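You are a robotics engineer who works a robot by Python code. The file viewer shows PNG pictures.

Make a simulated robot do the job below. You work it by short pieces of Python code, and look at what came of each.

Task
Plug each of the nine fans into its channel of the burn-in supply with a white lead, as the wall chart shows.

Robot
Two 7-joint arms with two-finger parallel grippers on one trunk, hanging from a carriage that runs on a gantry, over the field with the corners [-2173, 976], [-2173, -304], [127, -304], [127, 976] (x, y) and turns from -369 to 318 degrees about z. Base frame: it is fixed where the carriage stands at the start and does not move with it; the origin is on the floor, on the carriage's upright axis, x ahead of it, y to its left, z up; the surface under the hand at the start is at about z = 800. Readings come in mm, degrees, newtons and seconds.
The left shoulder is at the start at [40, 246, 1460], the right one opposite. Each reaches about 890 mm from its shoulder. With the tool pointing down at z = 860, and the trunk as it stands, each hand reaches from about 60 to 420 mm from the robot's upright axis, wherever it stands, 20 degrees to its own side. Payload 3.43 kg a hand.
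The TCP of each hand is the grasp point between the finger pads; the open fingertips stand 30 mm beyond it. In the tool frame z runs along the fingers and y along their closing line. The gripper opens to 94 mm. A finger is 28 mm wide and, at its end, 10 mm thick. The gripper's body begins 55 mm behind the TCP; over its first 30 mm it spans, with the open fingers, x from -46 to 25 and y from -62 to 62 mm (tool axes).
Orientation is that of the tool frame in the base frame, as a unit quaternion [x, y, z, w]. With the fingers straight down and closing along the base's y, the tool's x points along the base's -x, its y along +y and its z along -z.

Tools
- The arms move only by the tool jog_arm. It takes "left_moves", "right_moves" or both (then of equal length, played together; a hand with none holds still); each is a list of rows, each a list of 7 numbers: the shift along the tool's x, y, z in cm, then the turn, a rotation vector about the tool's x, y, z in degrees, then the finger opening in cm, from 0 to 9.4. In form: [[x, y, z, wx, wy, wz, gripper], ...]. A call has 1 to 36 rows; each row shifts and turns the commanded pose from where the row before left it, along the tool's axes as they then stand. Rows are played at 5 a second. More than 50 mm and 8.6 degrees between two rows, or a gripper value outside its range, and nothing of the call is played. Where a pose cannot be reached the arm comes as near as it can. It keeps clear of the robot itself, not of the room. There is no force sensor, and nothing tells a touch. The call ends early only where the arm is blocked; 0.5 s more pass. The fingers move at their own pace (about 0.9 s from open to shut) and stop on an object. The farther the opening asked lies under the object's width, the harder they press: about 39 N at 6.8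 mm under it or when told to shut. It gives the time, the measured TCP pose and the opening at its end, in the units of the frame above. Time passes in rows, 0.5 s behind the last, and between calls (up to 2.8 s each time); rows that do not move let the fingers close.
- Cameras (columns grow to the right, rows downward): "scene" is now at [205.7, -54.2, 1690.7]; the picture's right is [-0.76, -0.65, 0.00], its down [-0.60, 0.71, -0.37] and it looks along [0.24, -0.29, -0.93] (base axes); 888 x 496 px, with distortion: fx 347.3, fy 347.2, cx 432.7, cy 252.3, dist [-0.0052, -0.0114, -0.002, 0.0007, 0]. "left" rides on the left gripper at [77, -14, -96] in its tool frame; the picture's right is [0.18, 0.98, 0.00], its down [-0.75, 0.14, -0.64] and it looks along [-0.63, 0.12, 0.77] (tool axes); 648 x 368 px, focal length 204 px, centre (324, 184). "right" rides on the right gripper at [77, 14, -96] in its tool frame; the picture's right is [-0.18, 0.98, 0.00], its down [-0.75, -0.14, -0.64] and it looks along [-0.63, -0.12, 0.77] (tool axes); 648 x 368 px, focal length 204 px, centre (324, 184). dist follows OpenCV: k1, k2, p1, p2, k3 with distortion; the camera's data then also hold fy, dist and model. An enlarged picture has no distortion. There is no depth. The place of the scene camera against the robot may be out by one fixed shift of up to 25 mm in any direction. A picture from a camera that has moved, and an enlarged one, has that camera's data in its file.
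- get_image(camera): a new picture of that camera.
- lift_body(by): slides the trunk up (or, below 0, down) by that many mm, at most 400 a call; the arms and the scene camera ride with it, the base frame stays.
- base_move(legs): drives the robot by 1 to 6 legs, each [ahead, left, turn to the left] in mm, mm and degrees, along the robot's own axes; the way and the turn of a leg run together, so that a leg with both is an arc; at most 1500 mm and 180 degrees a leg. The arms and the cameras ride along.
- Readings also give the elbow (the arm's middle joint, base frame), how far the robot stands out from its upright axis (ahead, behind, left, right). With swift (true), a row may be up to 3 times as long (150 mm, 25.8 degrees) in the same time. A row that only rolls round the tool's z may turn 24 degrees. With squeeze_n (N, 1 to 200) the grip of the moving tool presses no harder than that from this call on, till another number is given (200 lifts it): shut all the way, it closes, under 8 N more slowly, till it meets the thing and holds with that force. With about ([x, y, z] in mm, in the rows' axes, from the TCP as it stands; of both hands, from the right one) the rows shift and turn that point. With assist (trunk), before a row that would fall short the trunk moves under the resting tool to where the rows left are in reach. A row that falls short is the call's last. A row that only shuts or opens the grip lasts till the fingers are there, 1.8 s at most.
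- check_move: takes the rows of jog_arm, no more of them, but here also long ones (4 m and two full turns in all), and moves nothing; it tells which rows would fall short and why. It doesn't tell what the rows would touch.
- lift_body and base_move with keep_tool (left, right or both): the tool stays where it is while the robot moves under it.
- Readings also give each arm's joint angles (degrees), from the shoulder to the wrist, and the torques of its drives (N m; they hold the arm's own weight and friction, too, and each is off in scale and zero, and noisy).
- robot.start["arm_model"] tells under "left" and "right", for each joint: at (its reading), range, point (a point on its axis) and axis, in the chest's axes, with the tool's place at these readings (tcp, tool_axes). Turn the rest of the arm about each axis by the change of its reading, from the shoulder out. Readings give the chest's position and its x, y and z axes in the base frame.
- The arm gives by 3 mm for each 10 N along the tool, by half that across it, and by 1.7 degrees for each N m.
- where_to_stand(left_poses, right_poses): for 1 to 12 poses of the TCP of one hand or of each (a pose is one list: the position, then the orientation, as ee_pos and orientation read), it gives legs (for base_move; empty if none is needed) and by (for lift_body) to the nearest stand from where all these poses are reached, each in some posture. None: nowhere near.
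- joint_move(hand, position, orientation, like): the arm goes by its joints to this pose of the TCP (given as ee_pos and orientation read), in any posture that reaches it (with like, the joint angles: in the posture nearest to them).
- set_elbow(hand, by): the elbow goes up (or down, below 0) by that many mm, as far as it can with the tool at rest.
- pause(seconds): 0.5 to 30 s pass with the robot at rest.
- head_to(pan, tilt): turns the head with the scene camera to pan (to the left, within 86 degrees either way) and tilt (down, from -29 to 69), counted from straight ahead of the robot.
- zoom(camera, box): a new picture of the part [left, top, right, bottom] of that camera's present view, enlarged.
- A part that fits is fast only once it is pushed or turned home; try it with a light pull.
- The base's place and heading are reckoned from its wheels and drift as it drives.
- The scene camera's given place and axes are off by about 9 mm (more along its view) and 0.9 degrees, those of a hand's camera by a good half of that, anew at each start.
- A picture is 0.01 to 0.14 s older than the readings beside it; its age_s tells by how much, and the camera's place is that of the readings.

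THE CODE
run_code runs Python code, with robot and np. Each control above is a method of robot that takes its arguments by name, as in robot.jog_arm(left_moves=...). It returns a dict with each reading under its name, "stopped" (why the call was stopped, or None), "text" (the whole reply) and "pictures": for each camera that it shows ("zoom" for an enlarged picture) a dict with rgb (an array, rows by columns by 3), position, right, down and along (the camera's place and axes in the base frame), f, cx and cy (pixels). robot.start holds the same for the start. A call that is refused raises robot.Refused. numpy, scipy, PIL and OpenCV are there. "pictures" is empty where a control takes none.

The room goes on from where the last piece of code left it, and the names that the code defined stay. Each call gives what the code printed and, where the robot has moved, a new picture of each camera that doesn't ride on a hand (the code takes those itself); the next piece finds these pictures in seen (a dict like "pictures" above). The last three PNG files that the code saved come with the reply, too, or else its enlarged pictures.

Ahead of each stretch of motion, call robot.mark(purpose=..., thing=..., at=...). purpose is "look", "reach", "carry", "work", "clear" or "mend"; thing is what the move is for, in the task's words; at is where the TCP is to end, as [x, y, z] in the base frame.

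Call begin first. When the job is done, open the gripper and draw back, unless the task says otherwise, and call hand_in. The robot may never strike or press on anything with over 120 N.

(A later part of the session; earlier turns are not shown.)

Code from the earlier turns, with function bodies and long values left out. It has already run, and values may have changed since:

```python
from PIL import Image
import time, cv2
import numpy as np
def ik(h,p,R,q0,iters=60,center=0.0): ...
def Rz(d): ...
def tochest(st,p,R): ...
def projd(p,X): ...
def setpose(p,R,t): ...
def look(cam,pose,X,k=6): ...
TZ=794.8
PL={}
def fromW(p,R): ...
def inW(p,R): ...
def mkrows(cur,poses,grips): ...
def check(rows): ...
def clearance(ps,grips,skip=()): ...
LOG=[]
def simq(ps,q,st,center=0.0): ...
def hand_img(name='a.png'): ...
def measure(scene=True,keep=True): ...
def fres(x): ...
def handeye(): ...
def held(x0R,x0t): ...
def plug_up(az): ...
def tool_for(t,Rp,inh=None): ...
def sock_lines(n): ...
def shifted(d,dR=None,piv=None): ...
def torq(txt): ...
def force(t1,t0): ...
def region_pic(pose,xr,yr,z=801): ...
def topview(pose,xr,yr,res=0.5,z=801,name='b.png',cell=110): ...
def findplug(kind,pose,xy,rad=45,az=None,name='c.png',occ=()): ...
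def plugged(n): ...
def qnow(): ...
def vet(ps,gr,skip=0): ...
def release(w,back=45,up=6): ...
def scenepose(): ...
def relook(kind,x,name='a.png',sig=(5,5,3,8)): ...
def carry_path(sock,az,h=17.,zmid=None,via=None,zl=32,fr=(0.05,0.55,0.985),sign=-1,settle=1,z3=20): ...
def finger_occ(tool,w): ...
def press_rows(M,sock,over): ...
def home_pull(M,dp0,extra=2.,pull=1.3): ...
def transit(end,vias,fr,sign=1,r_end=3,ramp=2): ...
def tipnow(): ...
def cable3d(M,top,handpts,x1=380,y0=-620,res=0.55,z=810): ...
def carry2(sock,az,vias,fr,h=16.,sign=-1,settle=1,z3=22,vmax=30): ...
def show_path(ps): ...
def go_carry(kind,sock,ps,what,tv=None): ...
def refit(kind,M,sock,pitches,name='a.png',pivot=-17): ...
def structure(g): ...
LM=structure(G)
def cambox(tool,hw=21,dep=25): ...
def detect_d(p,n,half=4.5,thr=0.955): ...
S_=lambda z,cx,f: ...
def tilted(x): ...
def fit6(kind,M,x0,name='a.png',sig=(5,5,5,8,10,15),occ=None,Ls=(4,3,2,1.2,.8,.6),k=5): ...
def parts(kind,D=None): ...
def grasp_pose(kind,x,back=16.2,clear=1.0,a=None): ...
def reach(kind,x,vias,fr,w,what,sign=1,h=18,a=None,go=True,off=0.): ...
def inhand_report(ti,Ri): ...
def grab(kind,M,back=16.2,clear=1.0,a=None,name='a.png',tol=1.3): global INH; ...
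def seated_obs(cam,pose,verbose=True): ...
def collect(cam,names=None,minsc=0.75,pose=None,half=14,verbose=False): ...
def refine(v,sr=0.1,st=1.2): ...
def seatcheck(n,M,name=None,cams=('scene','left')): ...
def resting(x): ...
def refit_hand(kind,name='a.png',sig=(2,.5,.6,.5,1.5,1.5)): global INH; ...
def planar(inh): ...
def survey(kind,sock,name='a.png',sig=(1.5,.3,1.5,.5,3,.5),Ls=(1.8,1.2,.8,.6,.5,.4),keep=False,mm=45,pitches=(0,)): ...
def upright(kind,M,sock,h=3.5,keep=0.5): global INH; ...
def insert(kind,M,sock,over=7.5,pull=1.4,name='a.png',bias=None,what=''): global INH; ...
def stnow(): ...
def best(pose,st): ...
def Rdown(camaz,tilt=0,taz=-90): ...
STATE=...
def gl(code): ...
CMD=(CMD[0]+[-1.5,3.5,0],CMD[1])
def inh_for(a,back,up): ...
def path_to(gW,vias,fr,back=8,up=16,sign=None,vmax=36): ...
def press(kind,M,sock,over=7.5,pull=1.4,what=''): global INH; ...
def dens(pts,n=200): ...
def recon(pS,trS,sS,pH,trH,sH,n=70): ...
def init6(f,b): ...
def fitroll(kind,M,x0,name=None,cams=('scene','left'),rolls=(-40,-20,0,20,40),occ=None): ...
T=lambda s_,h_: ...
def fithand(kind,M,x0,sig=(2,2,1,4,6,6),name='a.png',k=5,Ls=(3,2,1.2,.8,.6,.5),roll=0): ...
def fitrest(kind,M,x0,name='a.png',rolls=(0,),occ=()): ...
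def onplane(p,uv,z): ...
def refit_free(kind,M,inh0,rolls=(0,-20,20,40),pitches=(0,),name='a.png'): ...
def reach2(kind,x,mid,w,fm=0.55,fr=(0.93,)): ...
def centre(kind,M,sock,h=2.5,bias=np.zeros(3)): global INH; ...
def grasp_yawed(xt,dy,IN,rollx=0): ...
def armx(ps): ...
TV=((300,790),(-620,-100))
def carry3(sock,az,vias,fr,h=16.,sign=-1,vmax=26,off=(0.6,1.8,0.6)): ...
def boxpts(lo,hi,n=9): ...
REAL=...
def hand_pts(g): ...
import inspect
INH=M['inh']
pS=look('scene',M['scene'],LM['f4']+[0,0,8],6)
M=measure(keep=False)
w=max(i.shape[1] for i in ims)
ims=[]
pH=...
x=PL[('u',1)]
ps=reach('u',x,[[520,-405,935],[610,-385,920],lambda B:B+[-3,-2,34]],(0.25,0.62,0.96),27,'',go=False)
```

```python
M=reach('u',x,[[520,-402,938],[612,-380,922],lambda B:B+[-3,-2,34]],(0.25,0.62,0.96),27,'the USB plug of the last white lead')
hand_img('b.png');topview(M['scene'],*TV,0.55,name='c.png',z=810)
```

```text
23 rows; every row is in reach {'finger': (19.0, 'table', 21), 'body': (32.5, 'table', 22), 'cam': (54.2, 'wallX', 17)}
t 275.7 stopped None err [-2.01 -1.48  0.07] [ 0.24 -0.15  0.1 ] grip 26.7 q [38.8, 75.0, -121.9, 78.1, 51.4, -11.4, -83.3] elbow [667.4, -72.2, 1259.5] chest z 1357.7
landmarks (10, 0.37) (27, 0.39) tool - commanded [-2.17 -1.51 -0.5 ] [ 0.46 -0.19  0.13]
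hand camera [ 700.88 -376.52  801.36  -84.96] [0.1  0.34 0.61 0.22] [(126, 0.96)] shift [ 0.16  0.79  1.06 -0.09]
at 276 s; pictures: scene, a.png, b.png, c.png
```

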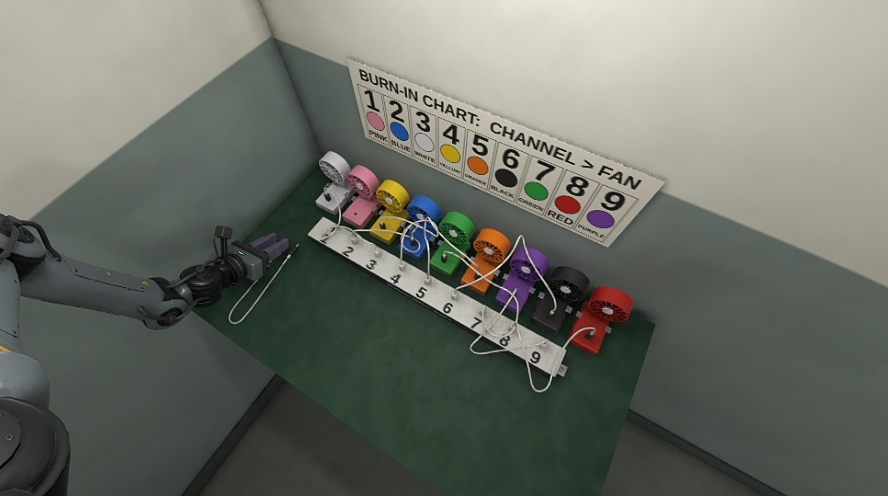

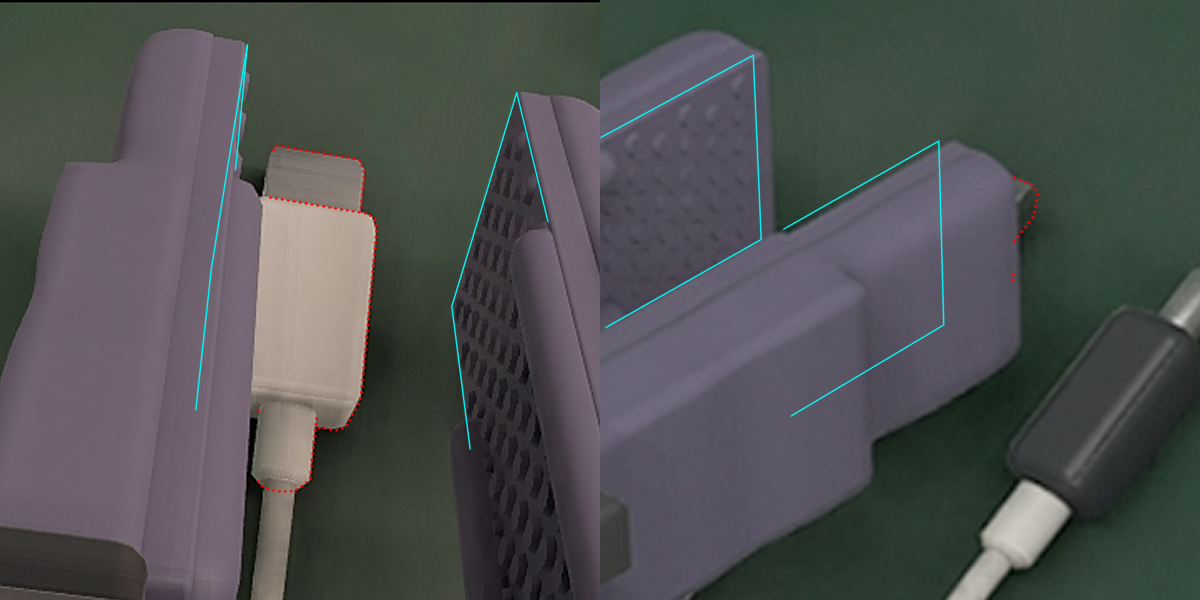

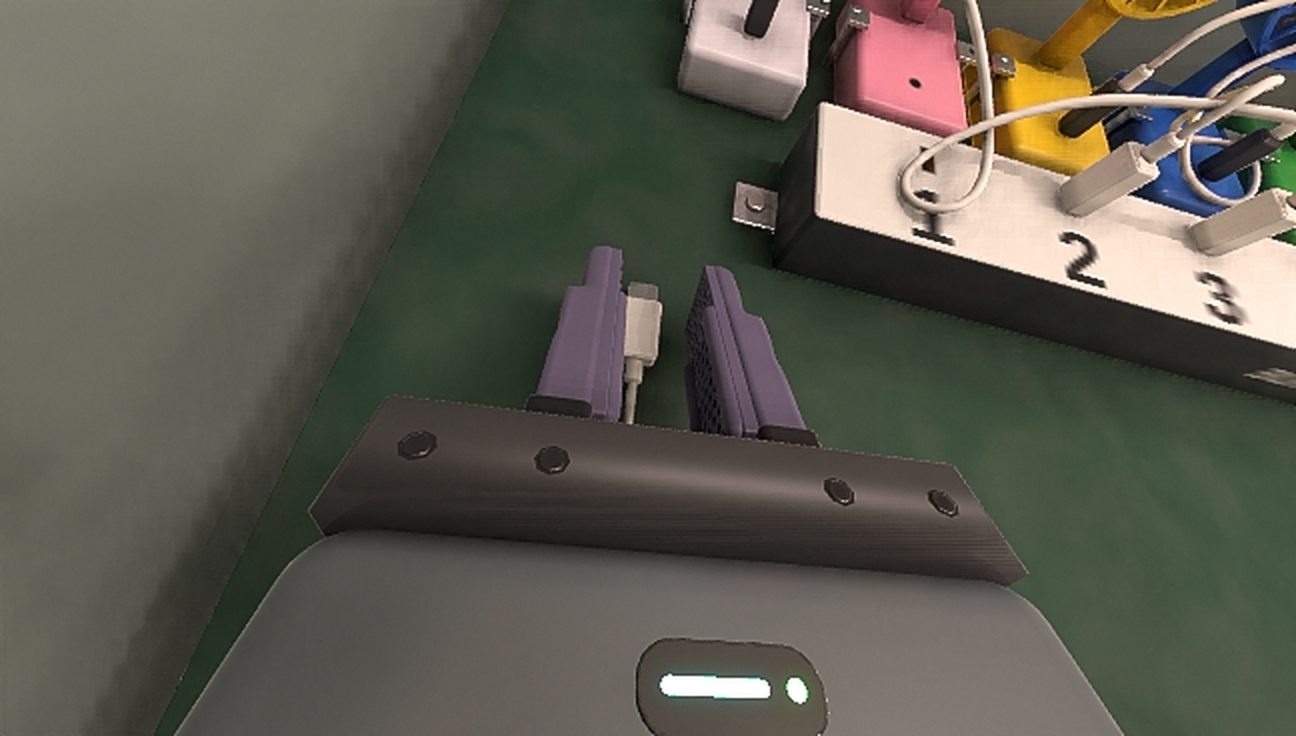

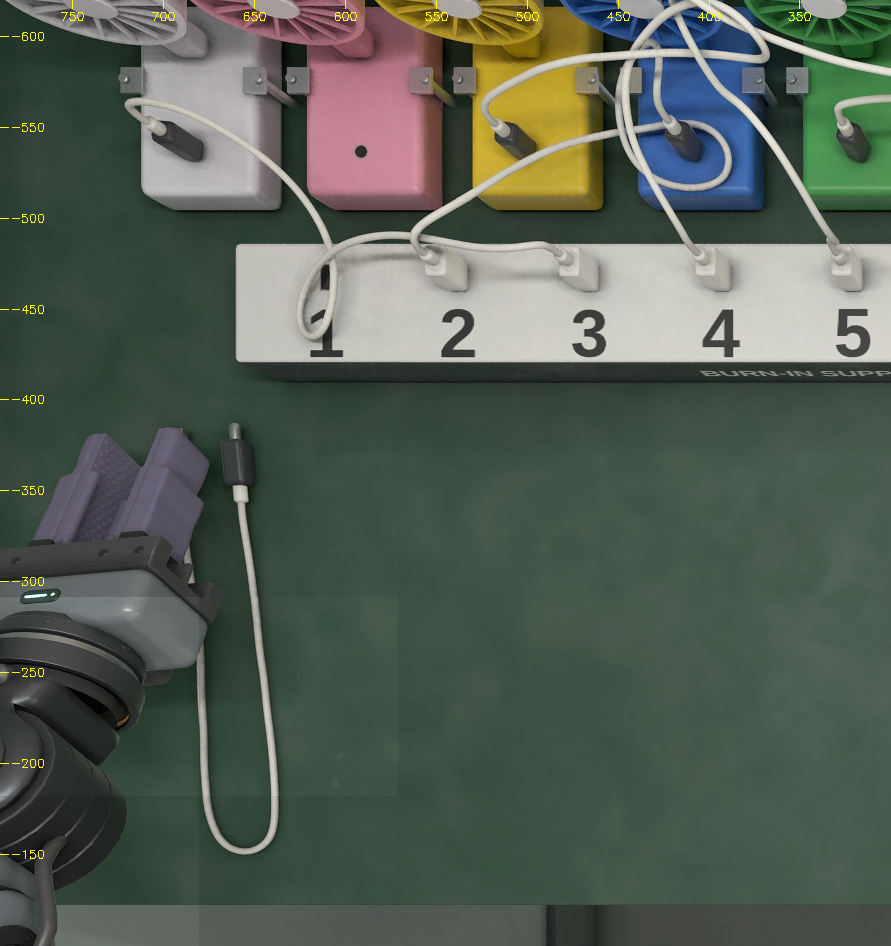

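```python
for n in('f4','f3','f1','c2','c3'): seatcheck(n,M,cams=('left',))
cH=np.array([585,-460,870.])
pH=look('left',M['left'],cH,2);pS=look('scene',M['scene'],np.array([575,-480,870.]),6)
Image.fromarray(pH['rgb']).resize((pH['rgb'].shape[1]*2,pH['rgb'].shape[0]*2),Image.LANCZOS).save('a.png')
Image.fromarray(pS['rgb']).save('b.png')
```

```text
seat f4 [-0.09  0.14  0.1   0.08  0.11 -0.76] sd z 0.13 [(200, 0.68)]
seat f3 [-0.25  0.25  0.2  -0.12 -0.38 -0.75] sd z 0.14 [(214, 0.63)]
Traceback (most recent call last):
  File "code186", line 2, in <module>
    for n in('f4','f3','f1','c2','c3'): seatcheck(n,M,cams=('left',))
                                        ~~~~~~~~~^^^^^^^^^^^^^^^^^^^^
  File "code66", line 9, in seatcheck
    e,sd,info=fitplug(kind,pl,md,np.zeros(6),[.25,.25,3,1,1,2],occ=occ,Ls=(2,1.2,.8,.5,.4));print('seat',n,e,'sd z',round(sd[2],2),info)
              ~~~~~~~^^^^^^^^^^^^^^^^^^^^^^^^^^^^^^^^^^^^^^^^^^^^^^^^^^^^^^^^^^^^^^^^^^^^^^
  File "code18", line 72, in fitplug
    r0=f(x);r=np.concatenate(r0);J=np.stack([(np.concatenate(f(x+1e-3*np.eye(len(x))[j]))-r)/1e-3 for j in range(len(x))],1)
              ~~~~~~~~~~~~~~^^^^
ValueError: need at least one array to concatenate
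at 276 s; pictures: 7241_zoom.png, 7244_zoom.png
```

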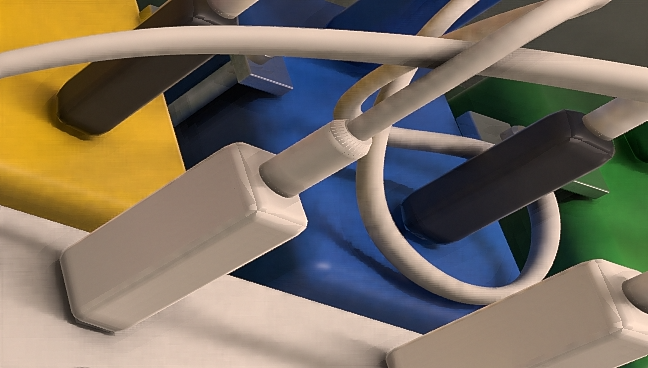

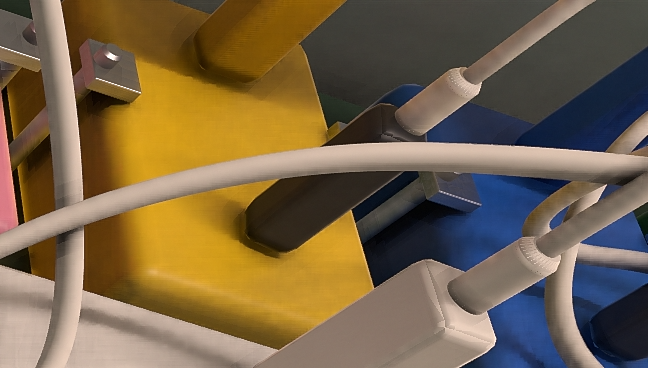

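```python
for n in('c2','c3'): seatcheck(n,M,cams=('left',))
cH=np.array([585,-460,870.])
pH=look('left',M['left'],cH,2);pS=look('scene',M['scene'],np.array([575,-480,870.]),6)
Image.fromarray(pH['rgb']).resize((pH['rgb'].shape[1]*2,pH['rgb'].shape[0]*2),Image.LANCZOS).save('a.png')
Image.fromarray(pS['rgb']).save('b.png')
```

```text
seat c2 [ 0.02  0.2   0.44 -0.19 -1.1   0.05] sd z 0.12 [(284, 0.74)]
seat c3 [ 0.04 -0.03  0.15  0.05  0.27 -1.01] sd z 0.11 [(208, 0.64)]
at 276 s; pictures: a.png, b.png
```

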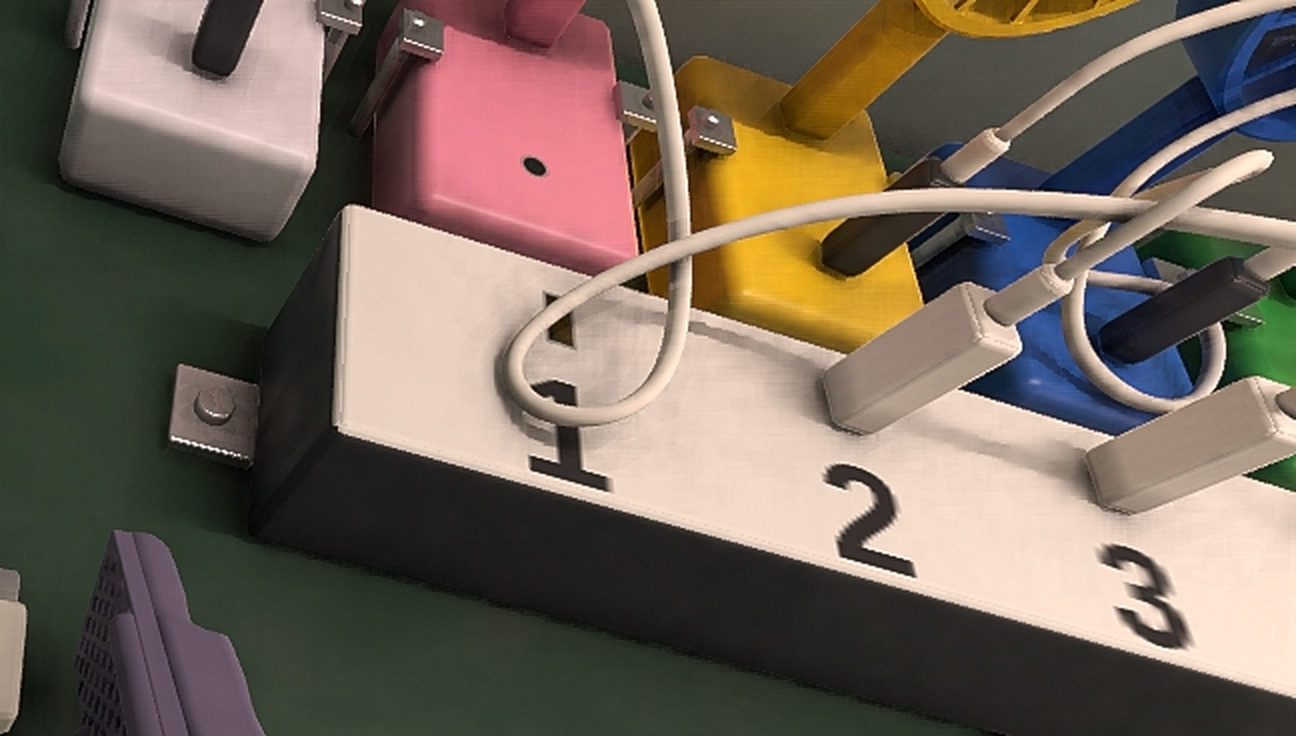

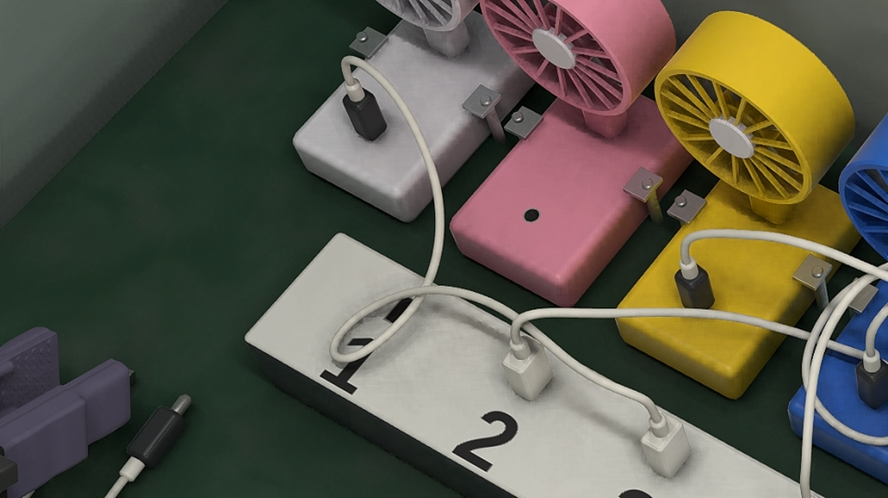

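```python
trS=[(560,352),(520,320),(480,298),(440,290),(400,294),(365,312),(342,332),(334,348),(345,358),(372,347),(400,322),(422,295),(436,260),(440,220),(434,175),(415,128)]
trH=[(1296,235),(1200,217),(1100,207),(1000,201),(900,202),(800,214),(700,243),(620,274),(560,308),(522,343),(512,370),(524,398),(560,415),(605,414),(645,393),(672,350),(681,290),(680,220),(673,140),(660,70),(642,0)]
X3,E=recon(pS,trS,1,pH,trH,2,n=40)
print(np.c_[X3,X3-LM['c1'],E].round(1))
```

```text
[[ 498.8 -458.8  883.3  -96.2    0.2   48.3    2.3]
 [ 504.2 -459.5  884.5  -90.8   -0.5   49.5    0.2]
 [ 511.2 -461.1  883.1  -83.8   -2.1   48.1    0. ]
 [ 518.7 -462.9  880.8  -76.3   -3.9   45.8    0. ]
 [ 526.5 -464.6  878.4  -68.5   -5.6   43.4    0.1]
 [ 534.4 -466.   875.7  -60.6   -7.    40.7    0.1]
 [ 542.1 -466.9  873.2  -52.9   -7.9   38.2    0.1]
 [ 549.9 -467.2  870.4  -45.1   -8.2   35.4    0. ]
 [ 557.  -466.7  868.2  -38.    -7.7   33.2    0. ]
 [ 564.1 -465.5  865.9  -30.9   -6.5   30.9    0.1]
 [ 571.4 -464.1  862.8  -23.6   -5.1   27.8    0.1]
 [ 578.7 -462.4  858.9  -16.3   -3.4   23.9    0.1]
 [ 585.9 -460.2  854.5   -9.1   -1.2   19.5    0.2]
 [ 592.6 -457.5  849.5   -2.4    1.5   14.5    0.2]
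 [ 598.8 -454.3  844.     3.8    4.7    9.     0.1]
 [ 603.4 -450.2  840.1    8.4    8.8    5.1    0.2]
 [ 606.5 -445.5  837.5   11.5   13.5    2.5    0.2]
 [ 607.9 -439.9  836.6   12.9   19.1    1.6    0.2]
 [ 607.3 -433.   837.3   12.3   26.     2.3    0.2]
 [ 602.2 -427.8  838.7    7.2   31.2    3.7    0.2]
 [ 594.1 -427.6  841.1   -0.9   31.4    6.1    0.1]
 [ 588.3 -431.   845.1   -6.7   28.    10.1    0.3]
 [ 585.2 -436.3  847.8   -9.8   22.7   12.8    0. ]
 [ 583.6 -441.8  848.7  -11.4   17.2   13.7    0.3]
 [ 582.4 -447.3  849.4  -12.6   11.7   14.4    0.1]
 [ 581.7 -453.   849.9  -13.3    6.    14.9    0. ]
 [ 581.4 -458.9  850.5  -13.6    0.1   15.5    0.1]
 [ 581.7 -464.9  851.3  -13.3   -5.9   16.3    0.4]
 [ 582.6 -470.7  852.7  -12.4  -11.7   17.7    0.4]
 [ 584.1 -476.3  854.3  -10.9  -17.3   19.3    0.3]
 [ 586.1 -481.6  856.3   -8.9  -22.6   21.3    0.1]
 [ 588.5 -486.8  858.3   -6.5  -27.8   23.3    0.3]
 [ 591.3 -491.6  860.6   -3.7  -32.6   25.6    0.4]
 [ 594.6 -496.2  862.8   -0.4  -37.2   27.8    0.3]
 [ 598.2 -500.6  865.     3.2  -41.6   30.     0.2]
 [ 602.  -504.7  867.4    7.   -45.7   32.4    0.3]
 [ 605.5 -508.   870.7   10.5  -49.    35.7    4.5]
 [ 608.9 -510.8  874.4   13.9  -51.8   39.4   10.3]
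 [ 612.5 -513.1  878.4   17.5  -54.1   43.4   12. ]
 [ 616.1 -515.   882.5   21.1  -56.    47.5   12. ]]
at 276 s; pictures: none, as the robot has not moved
```

```python
grab('u',M,back=16.5);INH=planar(INH);inhand_report(*INH);hand_img('b.png')
```

```text
t 276.6 stopped None err [-3.67 -0.58  0.61] [0.02 0.07 0.26] grip 26.5 q [35.6, 71.7, -121.7, 73.3, 54.1, -11.6, -80.8] elbow [656.0, -75.9, 1240.1] chest z 1357.7
landmarks (9, 0.26) None tool - commanded [-3.07  0.03 -0.09] [ 0.22 -0.01  0.26]
left to go [ 0.96 -1.47 -0.6 ] [0.07 0.23 0.36 0.16] [(175, 0.94)]
t 277.5 stopped None err [-0.53  0.79  0.71] [0.02 0.07 0.26] grip 14.7 q [35.7, 71.6, -121.6, 72.9, 53.9, -11.4, -80.5] elbow [656.0, -75.9, 1240.1] chest z 1357.7
landmarks (8, 0.36) None tool - commanded [-2.16 -0.11  0.47] [ 0.23 -0.04  0.29]
in hand [ 0.29 -0.17  0.03 -0.13  0.24 -0.26] [(98, 0.92)] [-1.18  0.17 42.28]
finger corner in plug axes (along, across, up) [-16.76   0.05  -4.67] pitch 29.5
finger corner in plug axes (along, across, up) [-16.76   0.    -4.67] pitch 29.5
at 278 s; pictures: scene, a.png, b.png
```

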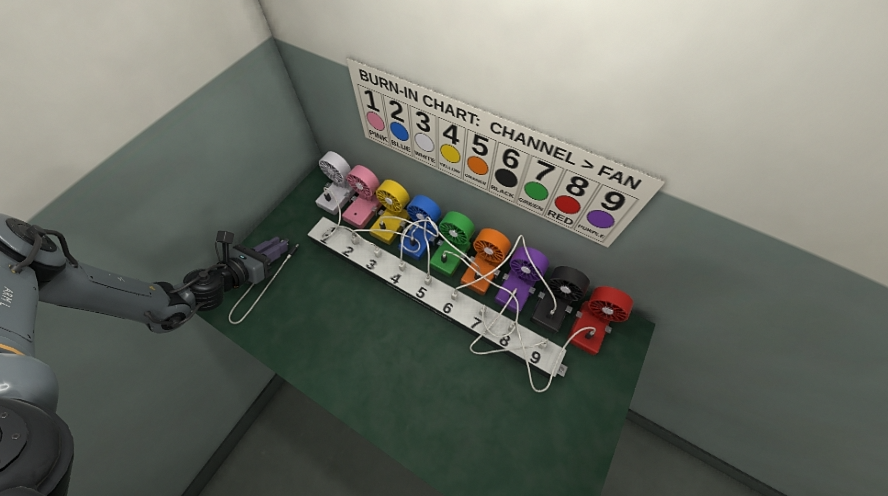

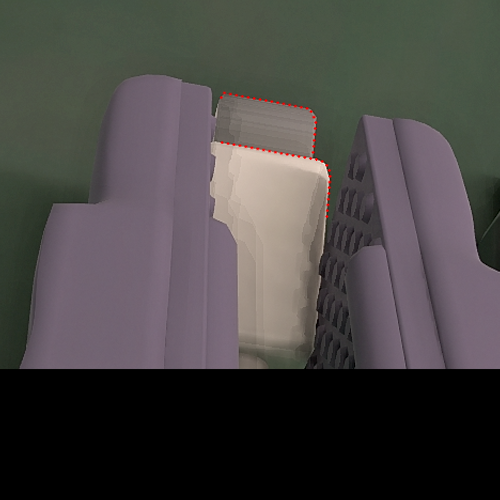

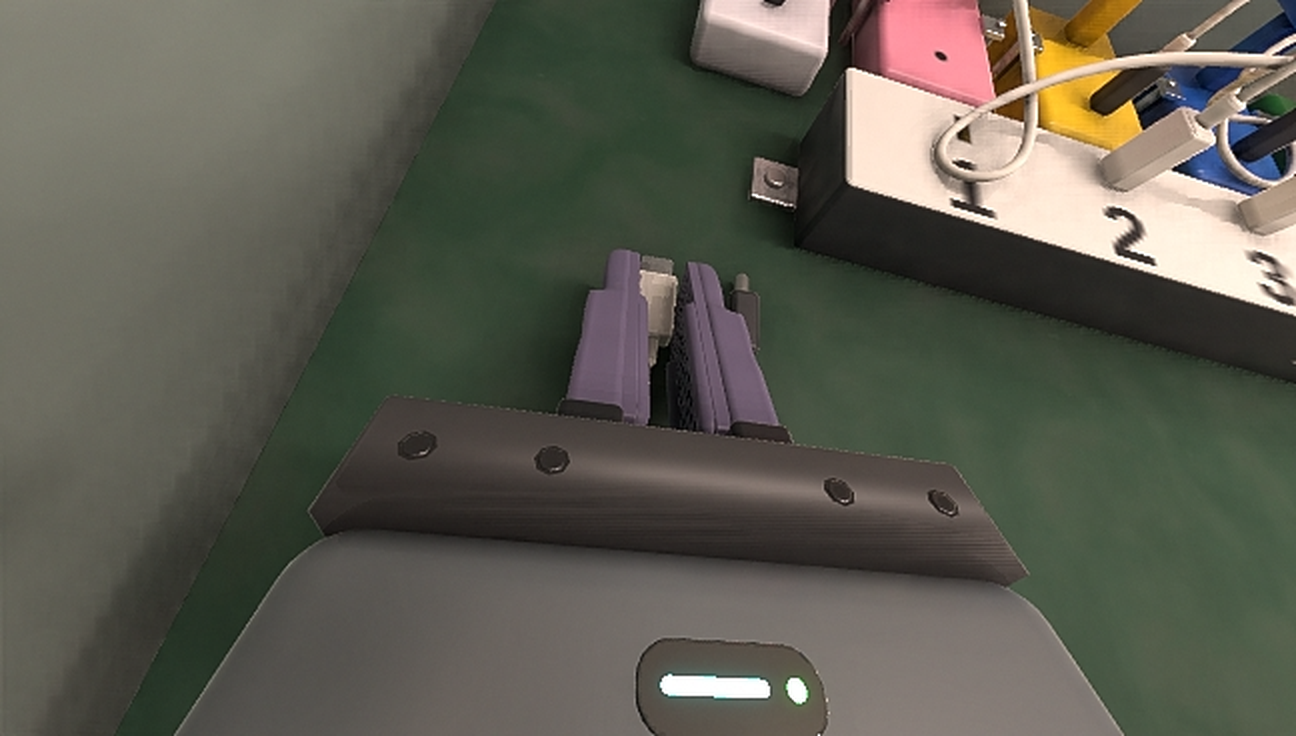

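```python
def wristx(ps):
    st=stnow();q=np.array(STATE['left_joint angles']);o=[]
    for pose in ps:
        q,e,J=ik('left',*tochest(st,*pose),q,25,0.1);o.append((J@Rz(st[3]).T+st[:3])[3:,0].round().astype(int).tolist())
    return o
for vias,fr in [([lambda A,B:A+[-3,3,36],[665,-385,880],[620,-415,890],[604,-452,872],[603,-470,858]],(0.08,0.45,0.86,0.98,0.998))]:
    ps=carry3('c1',180,vias,fr,h=15,off=(8.6,-14.2,0.6))
    vet(ps,16);show_path(ps);print(armx(ps));print(wristx(ps)[-3:])
    print(simq(ps,np.array(STATE['left_joint angles']),stnow(),0.1).round()[::3])
    print([clearance([p_],[16]) for p_ in ps[-8:]])
print({k:(v.min(0).round(),v.max(0).round()) for k,v in hand_pts(16).items()})
```

```text
18 rows; every row is in reach {'finger': (13.9, 'table', 0), 'body': (5.8, 'wallX', 17), 'cam': (22.2, 'wallX', 12)}
[[705, -375, 816], [702, -373, 839], [698, -374, 851], [692, -376, 860], [684, -378, 868], [675, -381, 875], [667, -384, 879], [659, -387, 882], [651, -391, 885], [643, -396, 887], [635, -401, 889], [627, -407, 890], [620, -415, 890], [609, -434, 882], [604, -455, 870], [603, -468, 860], [605, -473, 853], [605, -473, 853]]
[691. 686. 682. 684. 684. 684. 684. 683. 681. 682. 690. 698. 707. 709. 715. 717. 720. 720.]
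[[566, 684, 717, 691], [560, 681, 720, 693], [562, 681, 720, 693]]
[[  27.   76. -107.   78.   47.   -8.  -84.    0.]
 [  24.   91.  -85.   98.   16.  -13.  -68.    0.]
 [  28.   92.  -71.  101.  -19.  -10.  -42.    0.]
 [  34.   83.  -61.   90.  -48.    1.  -25.    0.]
 [  51.   70.  -68.   67.  -69.   15.  -18.    0.]
 [  71.   45. -116.   29.  -60.   55.   -8.    0.]]
[{'finger': (62.1, 'supply', 0), 'body': (53.0, 'wallX', 0), 'cam': (25.5, 'wallX', 0)}, {'finger': (59.9, 'supply', 0), 'body': (41.5, 'wallX', 0), 'cam': (23.4, 'wallX', 0)}, {'finger': (58.0, 'supply', 0), 'body': (29.2, 'wallX', 0), 'cam': (22.2, 'wallX', 0)}, {'finger': (48.4, 'supply', 0), 'body': (21.4, 'wallX', 0), 'cam': (25.9, 'wallX', 0)}, {'finger': (36.0, 'supply', 0), 'body': (11.4, 'wallX', 0), 'cam': (26.4, 'wallX', 0)}, {'finger': (25.8, 'supply', 0), 'body': (8.7, 'wallX', 0), 'cam': (26.2, 'wallX', 0)}, {'finger': (19.0, 'supply', 0), 'body': (5.8, 'wallX', 0), 'cam': (24.2, 'wallX', 0)}, {'finger': (19.0, 'supply', 0), 'body': (5.8, 'wallX', 0), 'cam': (24.2, 'wallX', 0)}]
{'finger': (array([-14., -26., -55.]), array([14., 26., 30.])), 'body': (array([ -58.,  -58., -240.]), array([ 58.,  58., -55.])), 'cam': (array([  30.,  -38., -135.]), array([102.,  10., -80.]))}
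at 278 s; pictures: scene
```

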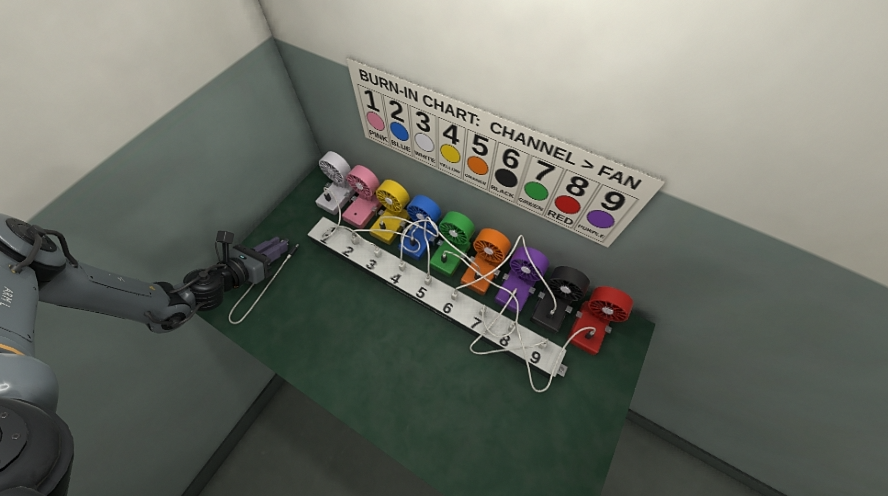

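```python
for z in np.unique(REAL[:,2].round()): 
    m=REAL[:,2].round()==z;print(z,REAL[m].min(0)[:2].round(),REAL[m].max(0)[:2].round())
M=measure(keep=False);p,R=M['tool']
pS=look('scene',M['scene'],p+R@[0,0,-150],3.5)
im=pS['rgb'].copy()
for X in REAL@R.T+p:
    uv=projd(pS,X)
    if uv is not None: cv2.circle(im,tuple(np.round(uv).astype(int)),1,(255,255,0),-1)
st=stnow();q=np.array(STATE['left_joint angles']);q,e,J=ik('left',*tochest(st,*CMD),q,25,0.0);JW=J@Rz(st[3]).T+st[:3];print(JW.round(),(JW-p)@R)
for X in JW:
    uv=projd(pS,X)
    if uv is not None: cv2.circle(im,tuple(np.round(uv).astype(int)),4,(255,0,0),-1)
Image.fromarray(im).resize((im.shape[1]*3//2,im.shape[0]*3//2),Image.LANCZOS).save('a.png')
# wall foot in the hand camera
full=setpose(robot.get_image(camera='left')['pictures']['left'],*M['left']);im=cv2.resize(full['rgb'],None,fx=2,fy=2,interpolation=cv2.INTER_CUBIC)
for xx,col in((800,(255,0,0)),(810,(0,255,255))):
    for yy in range(-600,-200,10):
        uv=projd(full,np.array([xx,yy,TZ]))
        if uv is not None: cv2.circle(im,tuple(np.round(uv*2).astype(int)),1,col,-1)
Image.fromarray(im).save('b.png')
```

```text
-240.0 [-58. -58.] [58. 58.]
-200.0 [-58. -58.] [58. 58.]
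-170.0 [-58. -58.] [58. 58.]
-150.0 [-58. -58.] [58. 58.]
-135.0 [-50. -50.] [50. 50.]
-124.0 [-44. -44.] [44. 44.]
-112.0 [-44. -57.] [44. 57.]
-108.0 [-25. -57.] [25. 57.]
-104.0 [-25. -57.] [25. 57.]
-100.0 [-47. -57.] [25. 57.]
-96.0 [-47. -57.] [25. 57.]
-92.0 [-47. -57.] [25. 57.]
-88.0 [-47. -57.] [25. 57.]
-84.0 [-47. -57.] [25. 57.]
-80.0 [-47. -22.] [-25.  22.]
-79.0 [-25. -57.] [25. 57.]
-75.0 [-47. -57.] [25. 57.]
-71.0 [-47. -57.] [25. 57.]
-67.0 [-47. -57.] [25. 57.]
-63.0 [-47. -57.] [25. 57.]
-59.0 [-47. -57.] [25. 57.]
-55.0 [-47. -57.] [25. 57.]
landmarks (8, 0.36) (27, 0.44) tool - commanded [-2.16 -0.11  0.47] [ 0.23 -0.04  0.29]
[[ 272.  -12. 1358.]
 [ 345.  -12. 1358.]
 [ 441.  -31. 1331.]
 [ 657.  -76. 1240.]
 [ 697. -109.  960.]
 [ 688. -176.  920.]
 [ 692. -223.  893.]] [[ 280.31  397.11 -582.5 ]
 [ 283.79  324.41 -576.87]
 [ 274.85  230.13 -540.06]
 [ 228.12   18.52 -438.67]
 [   3.29  -19.12 -268.08]
 [   1.04   -4.16 -191.36]
 [   1.24   -3.89 -136.36]]
at 278 s; pictures: a.png, b.png
```

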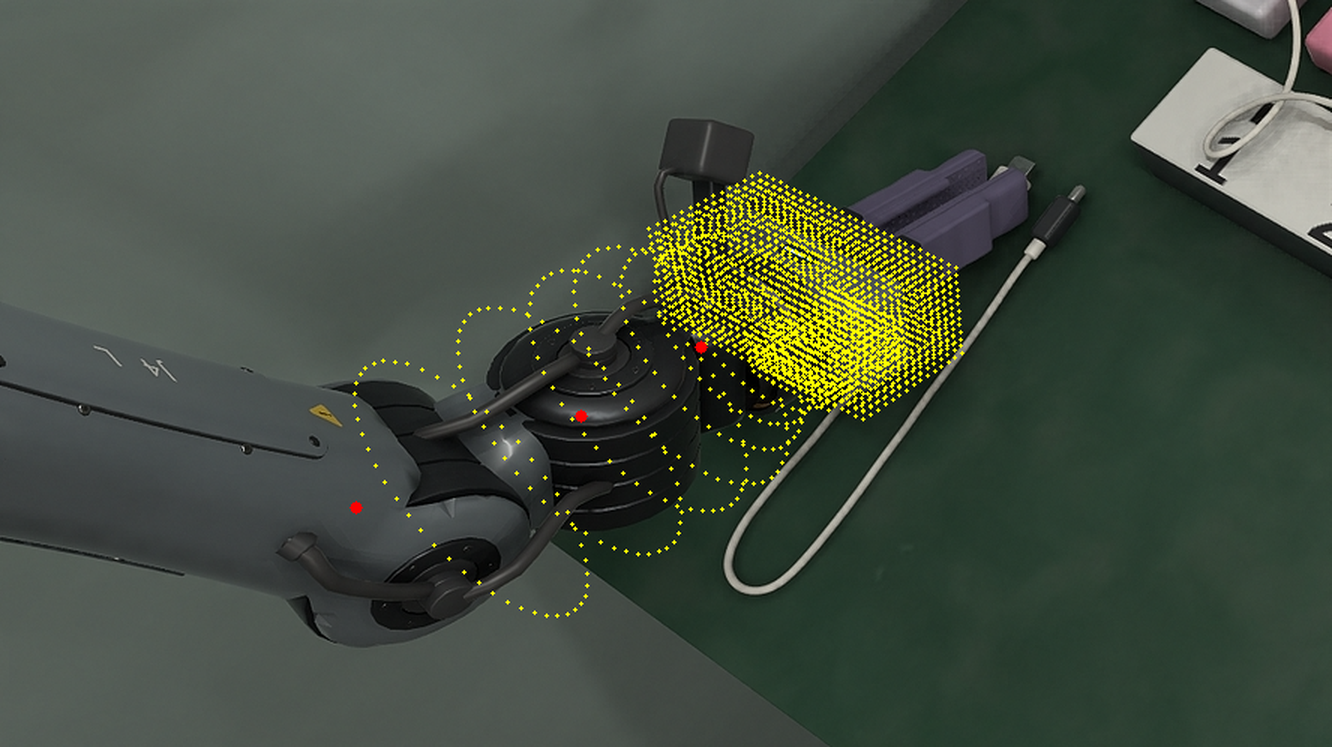

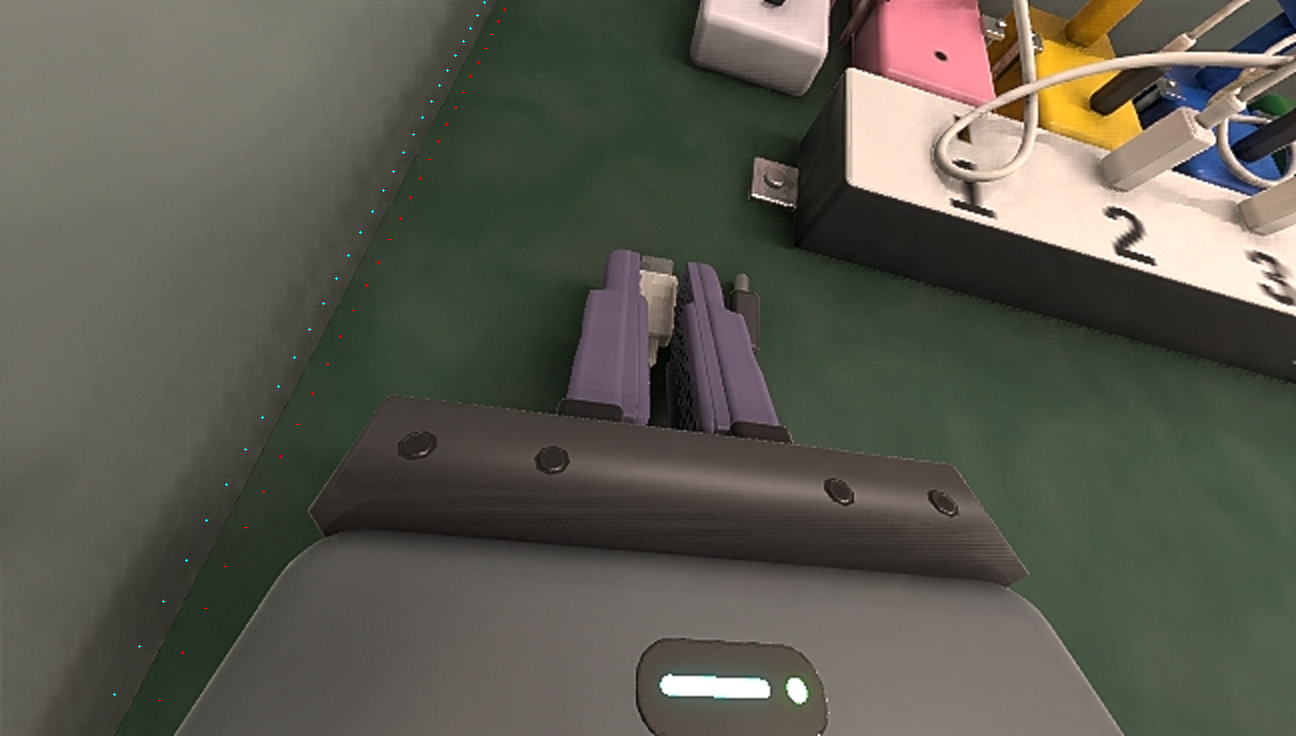

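```python
print([j['range'] for j in robot.start['arm_model']['left']['joints']] if 'joints' in robot.start['arm_model']['left'] else robot.start['arm_model']['left'])
ext=[fromW(*tool_for(LM['c1']+np.array(o),plug_up(180))) for o in ([3,-14,11.5],[0,8,11.5],[0,0,11.5],[0,0,2],[0,0,-7.5])]
allp=ps+ext
print(check(mkrows(CMD,allp,[0]*len(allp))))
for c in (0.0,0.1):
    print(simq(allp,np.array(STATE['left_joint angles']),stnow(),c).round()[10:])
import re
print([ (i,re.search(r'left_joint angles[^\]]*\]',t).group(0)) for i,(c,t) in list(enumerate(LOG))[-16:] if re.search(r'left_joint angles[^\]]*\]',t)])
```

```text
{'at': [28.48, -12.1, -47.61, 83.21, 32.85, -114.84, 17.01], 'range': [[-66.0, 170.0], [-23.0, 147.0], [-147.0, 147.0], [2.0, 144.0], [-84.0, 84.0], [-115.0, 115.0], [-172.0, 172.0]], 'point': [[40.0, 173.2, 0.0], [40.0, 246.2, 0.0], [87.4, 224.9, -87.3], [214.2, 152.6, -276.8], [388.2, -61.3, -205.4], [456.0, -82.0, -172.5], [456.0, -82.0, -227.5]], 'axis': [[0.0, -1.0, 0.0], [0.879, 0.0, 0.4769], [-0.4663, 0.2097, 0.8594], [-0.7166, -0.6592, -0.2279], [-0.4017, 0.1228, 0.9075], [-0.2926, -0.9562, -0.0001], [-0.0001, -0.0001, 1.0]], 'slides': [False, False, False, False, False, False, False], 'tcp': [456.0, -82.0, -362.5], 'tool_axes': [[-1.0, 0.0, -0.0001], [0.0, 1.0, 0.0001], [0.0001, 0.0001, -1.0]]}
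every row is in reach
[[  69.   81.  -98.   85.  -50.    9.  -17.    0.]
 [  70.   77.  -97.   78.  -55.   16.  -13.    0.]
 [  70.   72.  -97.   70.  -59.   23.  -11.    0.]
 [  70.   64.  -98.   58.  -63.   31.  -10.    0.]
 [  70.   52. -104.   38.  -67.   43.  -13.    0.]
 [  70.   43. -115.   24.  -64.   56.  -12.    0.]
 [  69.   41. -121.   21.  -58.   62.   -7.    0.]
 [  69.   41. -121.   21.  -58.   62.   -7.    0.]
 [  68.   40. -119.   21.  -59.   61.   -8.    0.]
 [  65.   45. -100.   25.  -72.   45.  -20.    0.]
 [  67.   43. -108.   22.  -68.   51.  -17.    0.]
 [  66.   42. -111.   21.  -65.   54.  -15.    0.]
 [  65.   41. -114.   20.  -61.   57.  -12.    0.]]
[[  38.   79.  -60.   84.  -57.    5.  -22.    0.]
 [  44.   75.  -62.   76.  -64.   10.  -20.    0.]
 [  51.   70.  -68.   67.  -69.   15.  -18.    0.]
 [  60.   63.  -79.   53.  -72.   23.  -17.    0.]
 [  68.   51.  -99.   34.  -71.   41.  -17.    0.]
 [  71.   45. -116.   29.  -60.   55.   -8.    0.]
 [  71.   44. -122.   28.  -53.   60.   -2.    0.]
 [  71.   44. -123.   29.  -52.   60.   -1.    0.]
 [  71.   44. -121.   30.  -53.   58.   -1.    0.]
 [  70.   51. -110.   39.  -59.   48.   -6.    0.]
 [  70.   48. -113.   35.  -59.   51.   -6.    0.]
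 [  69.   47. -114.   32.  -57.   53.   -6.    0.]
 [  68.   45. -116.   30.  -54.   55.   -4.    0.]]
[(98, 'left_joint angles: [37.5, 70.1, -121.8, 96.5, 60.9, -40.0, -94.9]'), (99, 'left_joint angles: [35.9, 67.8, -121.5, 92.6, 60.7, -39.7, -92.7]'), (100, 'left_joint angles: [35.8, 67.7, -121.4, 92.8, 60.8, -40.3, -92.6]'), (101, 'left_joint angles: [66.8, 56.5, -96.8, 57.5, -59.7, 32.3, 3.1]'), (102, 'left_joint angles: [65.3, 54.8, -97.1, 54.7, -58.5, 33.1, 2.2]'), (103, 'left_joint angles: [72.4, 59.4, -97.8, 56.6, -66.5, 34.2, -1.2]'), (104, 'left_joint angles: [73.9, 29.7, -132.2, 77.3, -83.9, -27.4, 72.5]'), (105, 'left_joint angles: [71.4, 28.5, -132.2, 72.5, -81.6, -26.6, 70.0]'), (106, 'left_joint angles: [71.3, 28.4, -132.2, 72.4, -81.7, -26.4, 69.9]'), (107, 'left_joint angles: [68.0, 58.6, -117.0, 96.4, -1.1, -24.9, 94.0]'), (108, 'left_joint angles: [69.2, 58.3, -118.3, 96.1, -0.9, -24.7, 94.7]'), (109, 'left_joint angles: [67.3, 57.4, -117.8, 94.1, 0.1, -23.7, 94.2]'), (110, 'left_joint angles: [75.8, 74.8, -117.5, 116.6, -7.4, -29.9, 91.6]'), (111, 'left_joint angles: [38.8, 75.0, -121.9, 78.1, 51.4, -11.4, -83.3]'), (112, 'left_joint angles: [35.6, 71.7, -121.7, 73.3, 54.1, -11.6, -80.8]'), (113, 'left_joint angles: [35.7, 71.6, -121.6, 72.9, 53.9, -11.4, -80.5]')]
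at 278 s; pictures: scene
```

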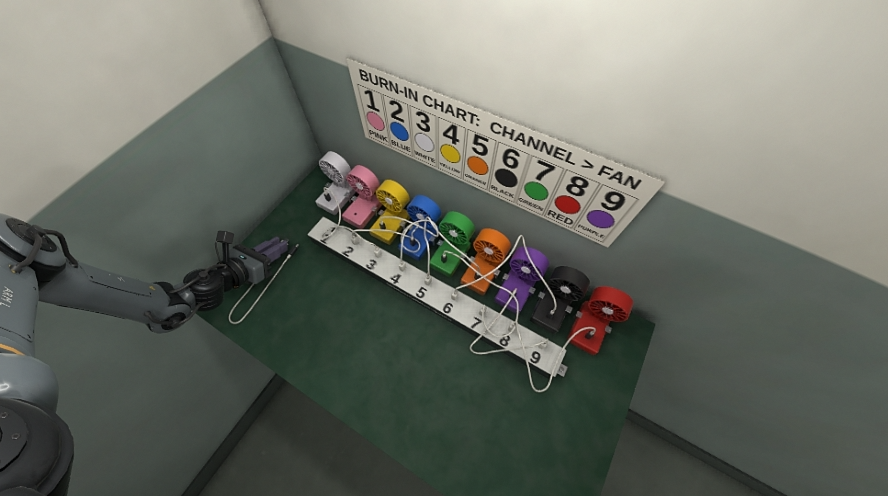

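```python
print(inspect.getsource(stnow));print(STATE['text'][-900:])
st0=stnow();print(st0)
INb=inh_for(42,21.5,-4.6)
for dz in (0,-60,-90):
    st=st0.copy();st[2]+=dz
    o=simq(ext,np.array([67,56,-97,57,-60,32,3.]),st,0.0);print(dz,'c1',o[[0,2,4]].round().tolist())
    for az in (8,-20,30):
        g=fromW(*tool_for(np.array([685,-367,800.7]),Rz(az),INb));print('   pick',az,simq([g]*3,np.array([71,28,-132,72,-82,-26,70.]),st,0.0)[-1].round())
    for az in (-70,-90,-115):
        g=fromW(*tool_for(LM['f2'],plug_up(az),INb));print('   f2',az,simq([g]*3,np.array([68,58,-117,96,-1,-25,94.]),st,0.0)[-1].round())
```

```text
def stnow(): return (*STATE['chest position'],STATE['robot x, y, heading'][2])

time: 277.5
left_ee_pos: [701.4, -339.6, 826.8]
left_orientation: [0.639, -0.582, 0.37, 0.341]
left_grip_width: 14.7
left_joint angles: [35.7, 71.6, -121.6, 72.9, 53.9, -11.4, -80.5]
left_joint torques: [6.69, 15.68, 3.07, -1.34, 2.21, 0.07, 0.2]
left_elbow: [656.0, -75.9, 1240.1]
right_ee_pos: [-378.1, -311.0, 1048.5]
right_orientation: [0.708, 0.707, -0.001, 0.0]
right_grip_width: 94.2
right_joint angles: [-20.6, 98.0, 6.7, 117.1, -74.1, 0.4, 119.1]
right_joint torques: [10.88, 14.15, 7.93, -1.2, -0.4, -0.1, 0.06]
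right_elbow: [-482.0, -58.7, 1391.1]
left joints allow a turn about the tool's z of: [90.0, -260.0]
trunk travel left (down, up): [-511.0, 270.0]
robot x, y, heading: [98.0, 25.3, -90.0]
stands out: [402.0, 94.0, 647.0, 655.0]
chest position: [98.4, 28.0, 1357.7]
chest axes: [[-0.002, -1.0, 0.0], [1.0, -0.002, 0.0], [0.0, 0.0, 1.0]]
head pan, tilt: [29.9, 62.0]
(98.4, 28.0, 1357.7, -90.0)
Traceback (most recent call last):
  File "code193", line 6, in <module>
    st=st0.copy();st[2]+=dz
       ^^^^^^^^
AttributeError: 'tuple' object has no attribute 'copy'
at 278 s; pictures: none, as the robot has not moved
```

```python
for dz in (0,-60,-90):
    st=np.array(st0);st[2]+=dz
    o=simq(ext,np.array([67,56,-97,57,-60,32,3.]),st,0.0);print(dz,'c1',o[[0,2,4]].round().tolist())
    for az in (8,-20,30):
        g=fromW(*tool_for(np.array([685,-367,800.7]),Rz(az),INb));print('   pick',az,simq([g]*3,np.array([71,28,-132,72,-82,-26,70.]),st,0.0)[-1].round())
    for az in (-70,-90,-115):
        g=fromW(*tool_for(LM['f2'],plug_up(az),INb));print('   f2',az,simq([g]*3,np.array([68,58,-117,96,-1,-25,94.]),st,0.0)[-1].round())
```

```text
0 c1 [[69.0, 41.0, -119.0, 21.0, -59.0, 60.0, -8.0, 0.0], [67.0, 43.0, -108.0, 23.0, -68.0, 51.0, -17.0, 0.0], [65.0, 41.0, -114.0, 21.0, -61.0, 57.0, -12.0, 0.0]]
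   pick 8 [  73.   38. -136.   68.  -70.  -27.   55.    0.]
   pick -20 [  79.   47. -147.   89.  -50.  -49.   35.    0.]
   pick 30 [  66.   28. -130.   40.  -78.   -7.   55.    0.]
   f2 -70 [  64.   63. -112.   86.   -7.  -34.  118.    0.]
   f2 -90 [  66.   66. -117.   83.    2.  -14.  100.    0.]
   f2 -115 [  67.   65. -121.   71.    4.   13.   84.    0.]
-60 c1 [[77.0, 50.0, -110.0, 36.0, -70.0, 48.0, -12.0, 0.0], [74.0, 55.0, -101.0, 43.0, -72.0, 40.0, -12.0, 0.0], [72.0, 53.0, -103.0, 39.0, -70.0, 42.0, -12.0, 0.0]]
   pick 8 [  81.   44. -135.   80.  -77.  -29.   57.    0.]
   pick -20 [  89.   54. -147.   99.  -58.  -51.   34.    0.]
   pick 30 [  76.   36. -129.   57.  -84.  -11.   60.    0.]
   f2 -70 [  71.   70. -111.   95.  -15.  -36.  119.    0.]
   f2 -90 [  73.   73. -116.   92.   -7.  -16.   99.    0.]
   f2 -115 [  76.   72. -120.   81.   -5.   11.   81.    0.]
-90 c1 [[80.0, 53.0, -108.0, 41.0, -74.0, 44.0, -12.0, 0.0], [78.0, 58.0, -102.0, 48.0, -74.0, 39.0, -10.0, 0.0], [76.0, 57.0, -102.0, 45.0, -72.0, 40.0, -10.0, 0.0]]
   pick 8 [  86.   46. -135.   84.  -81.  -29.   58.    0.]
   pick -20 [  94.   57. -147.  103.  -62.  -52.   35.    0.]
   pick 30 [  83.   37. -136.   64.  -84.   -7.   63.    0.]
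   f2 -70 [  74.   72. -110.   99.  -20.  -36.  120.    0.]
   f2 -90 [  77.   76. -114.   96.  -11.  -17.   99.    0.]
   f2 -115 [  80.   76. -119.   85.  -11.   10.   79.    0.]
at 278 s; pictures: none, as the robot has not moved
```

```python
rows=[]
for i,(c,t) in enumerate(LOG):
    m=re.search(r'left_joint angles: (\[[^\]]*\])',t);m2=re.search(r'left_ee_pos: (\[[^\]]*\])',t);m3=re.search(r'chest position: (\[[^\]]*\])',t)
    if m and m2:
        q=eval(m.group(1));rows.append((q[3],i,np.round(np.array(eval(m2.group(1)))-c[0],1).tolist(),eval(m3.group(1))[2],np.round(c[0]).tolist()))
for r_ in sorted(rows)[:14]: print(r_)
# reach margin: how far further out the pressed pose could go
for ex in (10,20,30,45):
    u=np.array([376,-458,-300.]);u/=np.linalg.norm(u)
    far=[fromW(*tool_for(LM['c1']+[0,0,-7.5]+u*ex,plug_up(180)))]
    print(ex,check(mkrows(CMD,allp+far,[0]*(len(allp)+1)))[:260])
```

```text
(20.9, 46, [-0.1, 1.8, -1.3], 1359.4, [272.0, -457.0, 875.0])
(22.7, 45, [0.3, 1.2, -0.5], 1359.8, [271.0, -457.0, 886.0])
(23.1, 47, [0.7, 1.3, -1.3], 1359.8, [310.0, -457.0, 928.0])
(35.3, 44, [0.5, 0.2, -0.2], 1359.7, [268.0, -458.0, 890.0])
(49.5, 23, [0.5, -0.1, 5.5], 1360.3, [136.0, -457.0, 866.0])
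(52.7, 17, [-2.1, 0.3, -2.6], 1359.1, [200.0, -458.0, 878.0])
(53.9, 22, [-0.3, -0.2, -0.2], 1360.2, [136.0, -457.0, 883.0])
(54.7, 102, [-2.8, -1.1, 0.2], 1355.9, [550.0, -456.0, 875.0])
(54.8, 16, [-2.4, 0.2, 0.1], 1361.3, [199.0, -458.0, 892.0])
(56.6, 103, [-2.0, 0.1, 1.5], 1356.2, [580.0, -456.0, 935.0])
(57.5, 101, [-2.6, 0.6, 0.9], 1356.2, [549.0, -457.0, 889.0])
(58.3, 18, [2.4, -0.2, -1.5], 1360.7, [230.0, -458.0, 937.0])
(61.4, 39, [0.4, 1.8, -0.9], 1362.2, [323.0, -512.0, 862.0])
(63.6, 38, [0.7, 1.1, 0.5], 1362.5, [324.0, -511.0, 875.0])
10 every row is in reach
20 every row is in reach
30 every row is in reach
45 left hand would fall short: row 24 (row 24: the arm is stretched; short by 4.0 mm and 0.0 degrees; the last pose is in reach with the trunk moved by -150.0 mm; with assist the robot looks for a place from which the rows are in reach)
at 278 s; pictures: scene
```

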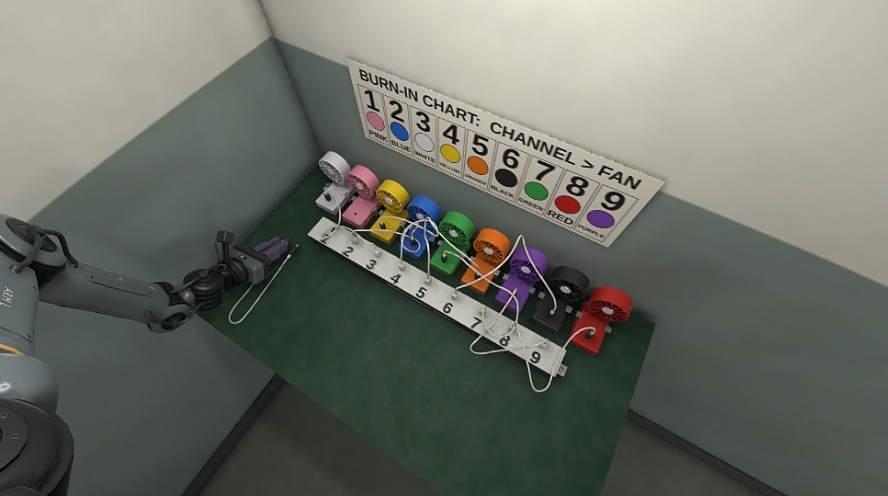

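```python
ps=carry3('c1',180,[lambda A,B:A+[-3,3,36],[664,-385,880],[619,-415,890],[603,-452,872],[602,-469,859]],(0.08,0.45,0.86,0.98,0.998),h=15,off=(7.6,-13.5,0.6))
if vet(ps,16):
    M=go_carry('u','c1',ps,'the USB plug of the last lead to channel 1')
```

```text
18 rows; every row is in reach {'finger': (13.9, 'table', 0), 'body': (6.8, 'wallX', 17), 'cam': (23.2, 'wallX', 12)}
t 281.5 stopped None err [-2.44 -0.69  0.46] [ 0.17 -0.35  0.19] grip 14.8 q [70.1, 43.0, -119.2, 25.6, -57.9, 58.4, -6.3] elbow [554.9, -259.1, 1251.4] chest z 1357.6
landmarks (12, 0.37) (27, 0.41) tool - commanded [-0.88 -2.03 -0.32] [ 0.32 -0.32  0.02]
fit [ 0.63 -0.22 -0.74  0.04 -0.05 -0.68] [0.11 0.06 0.14 0.47 0.42 0.19] [(100, 0.87), (68, 0.66)]
tip - socket [  6.25 -15.7    5.22] face - socket [  6.19 -15.64  14.52] axis [  0.37  -0.36 -57.3 ] width dir [ 0.02 57.3  -0.36]
at 281 s; pictures: scene, a.png, b.png, c.png
```

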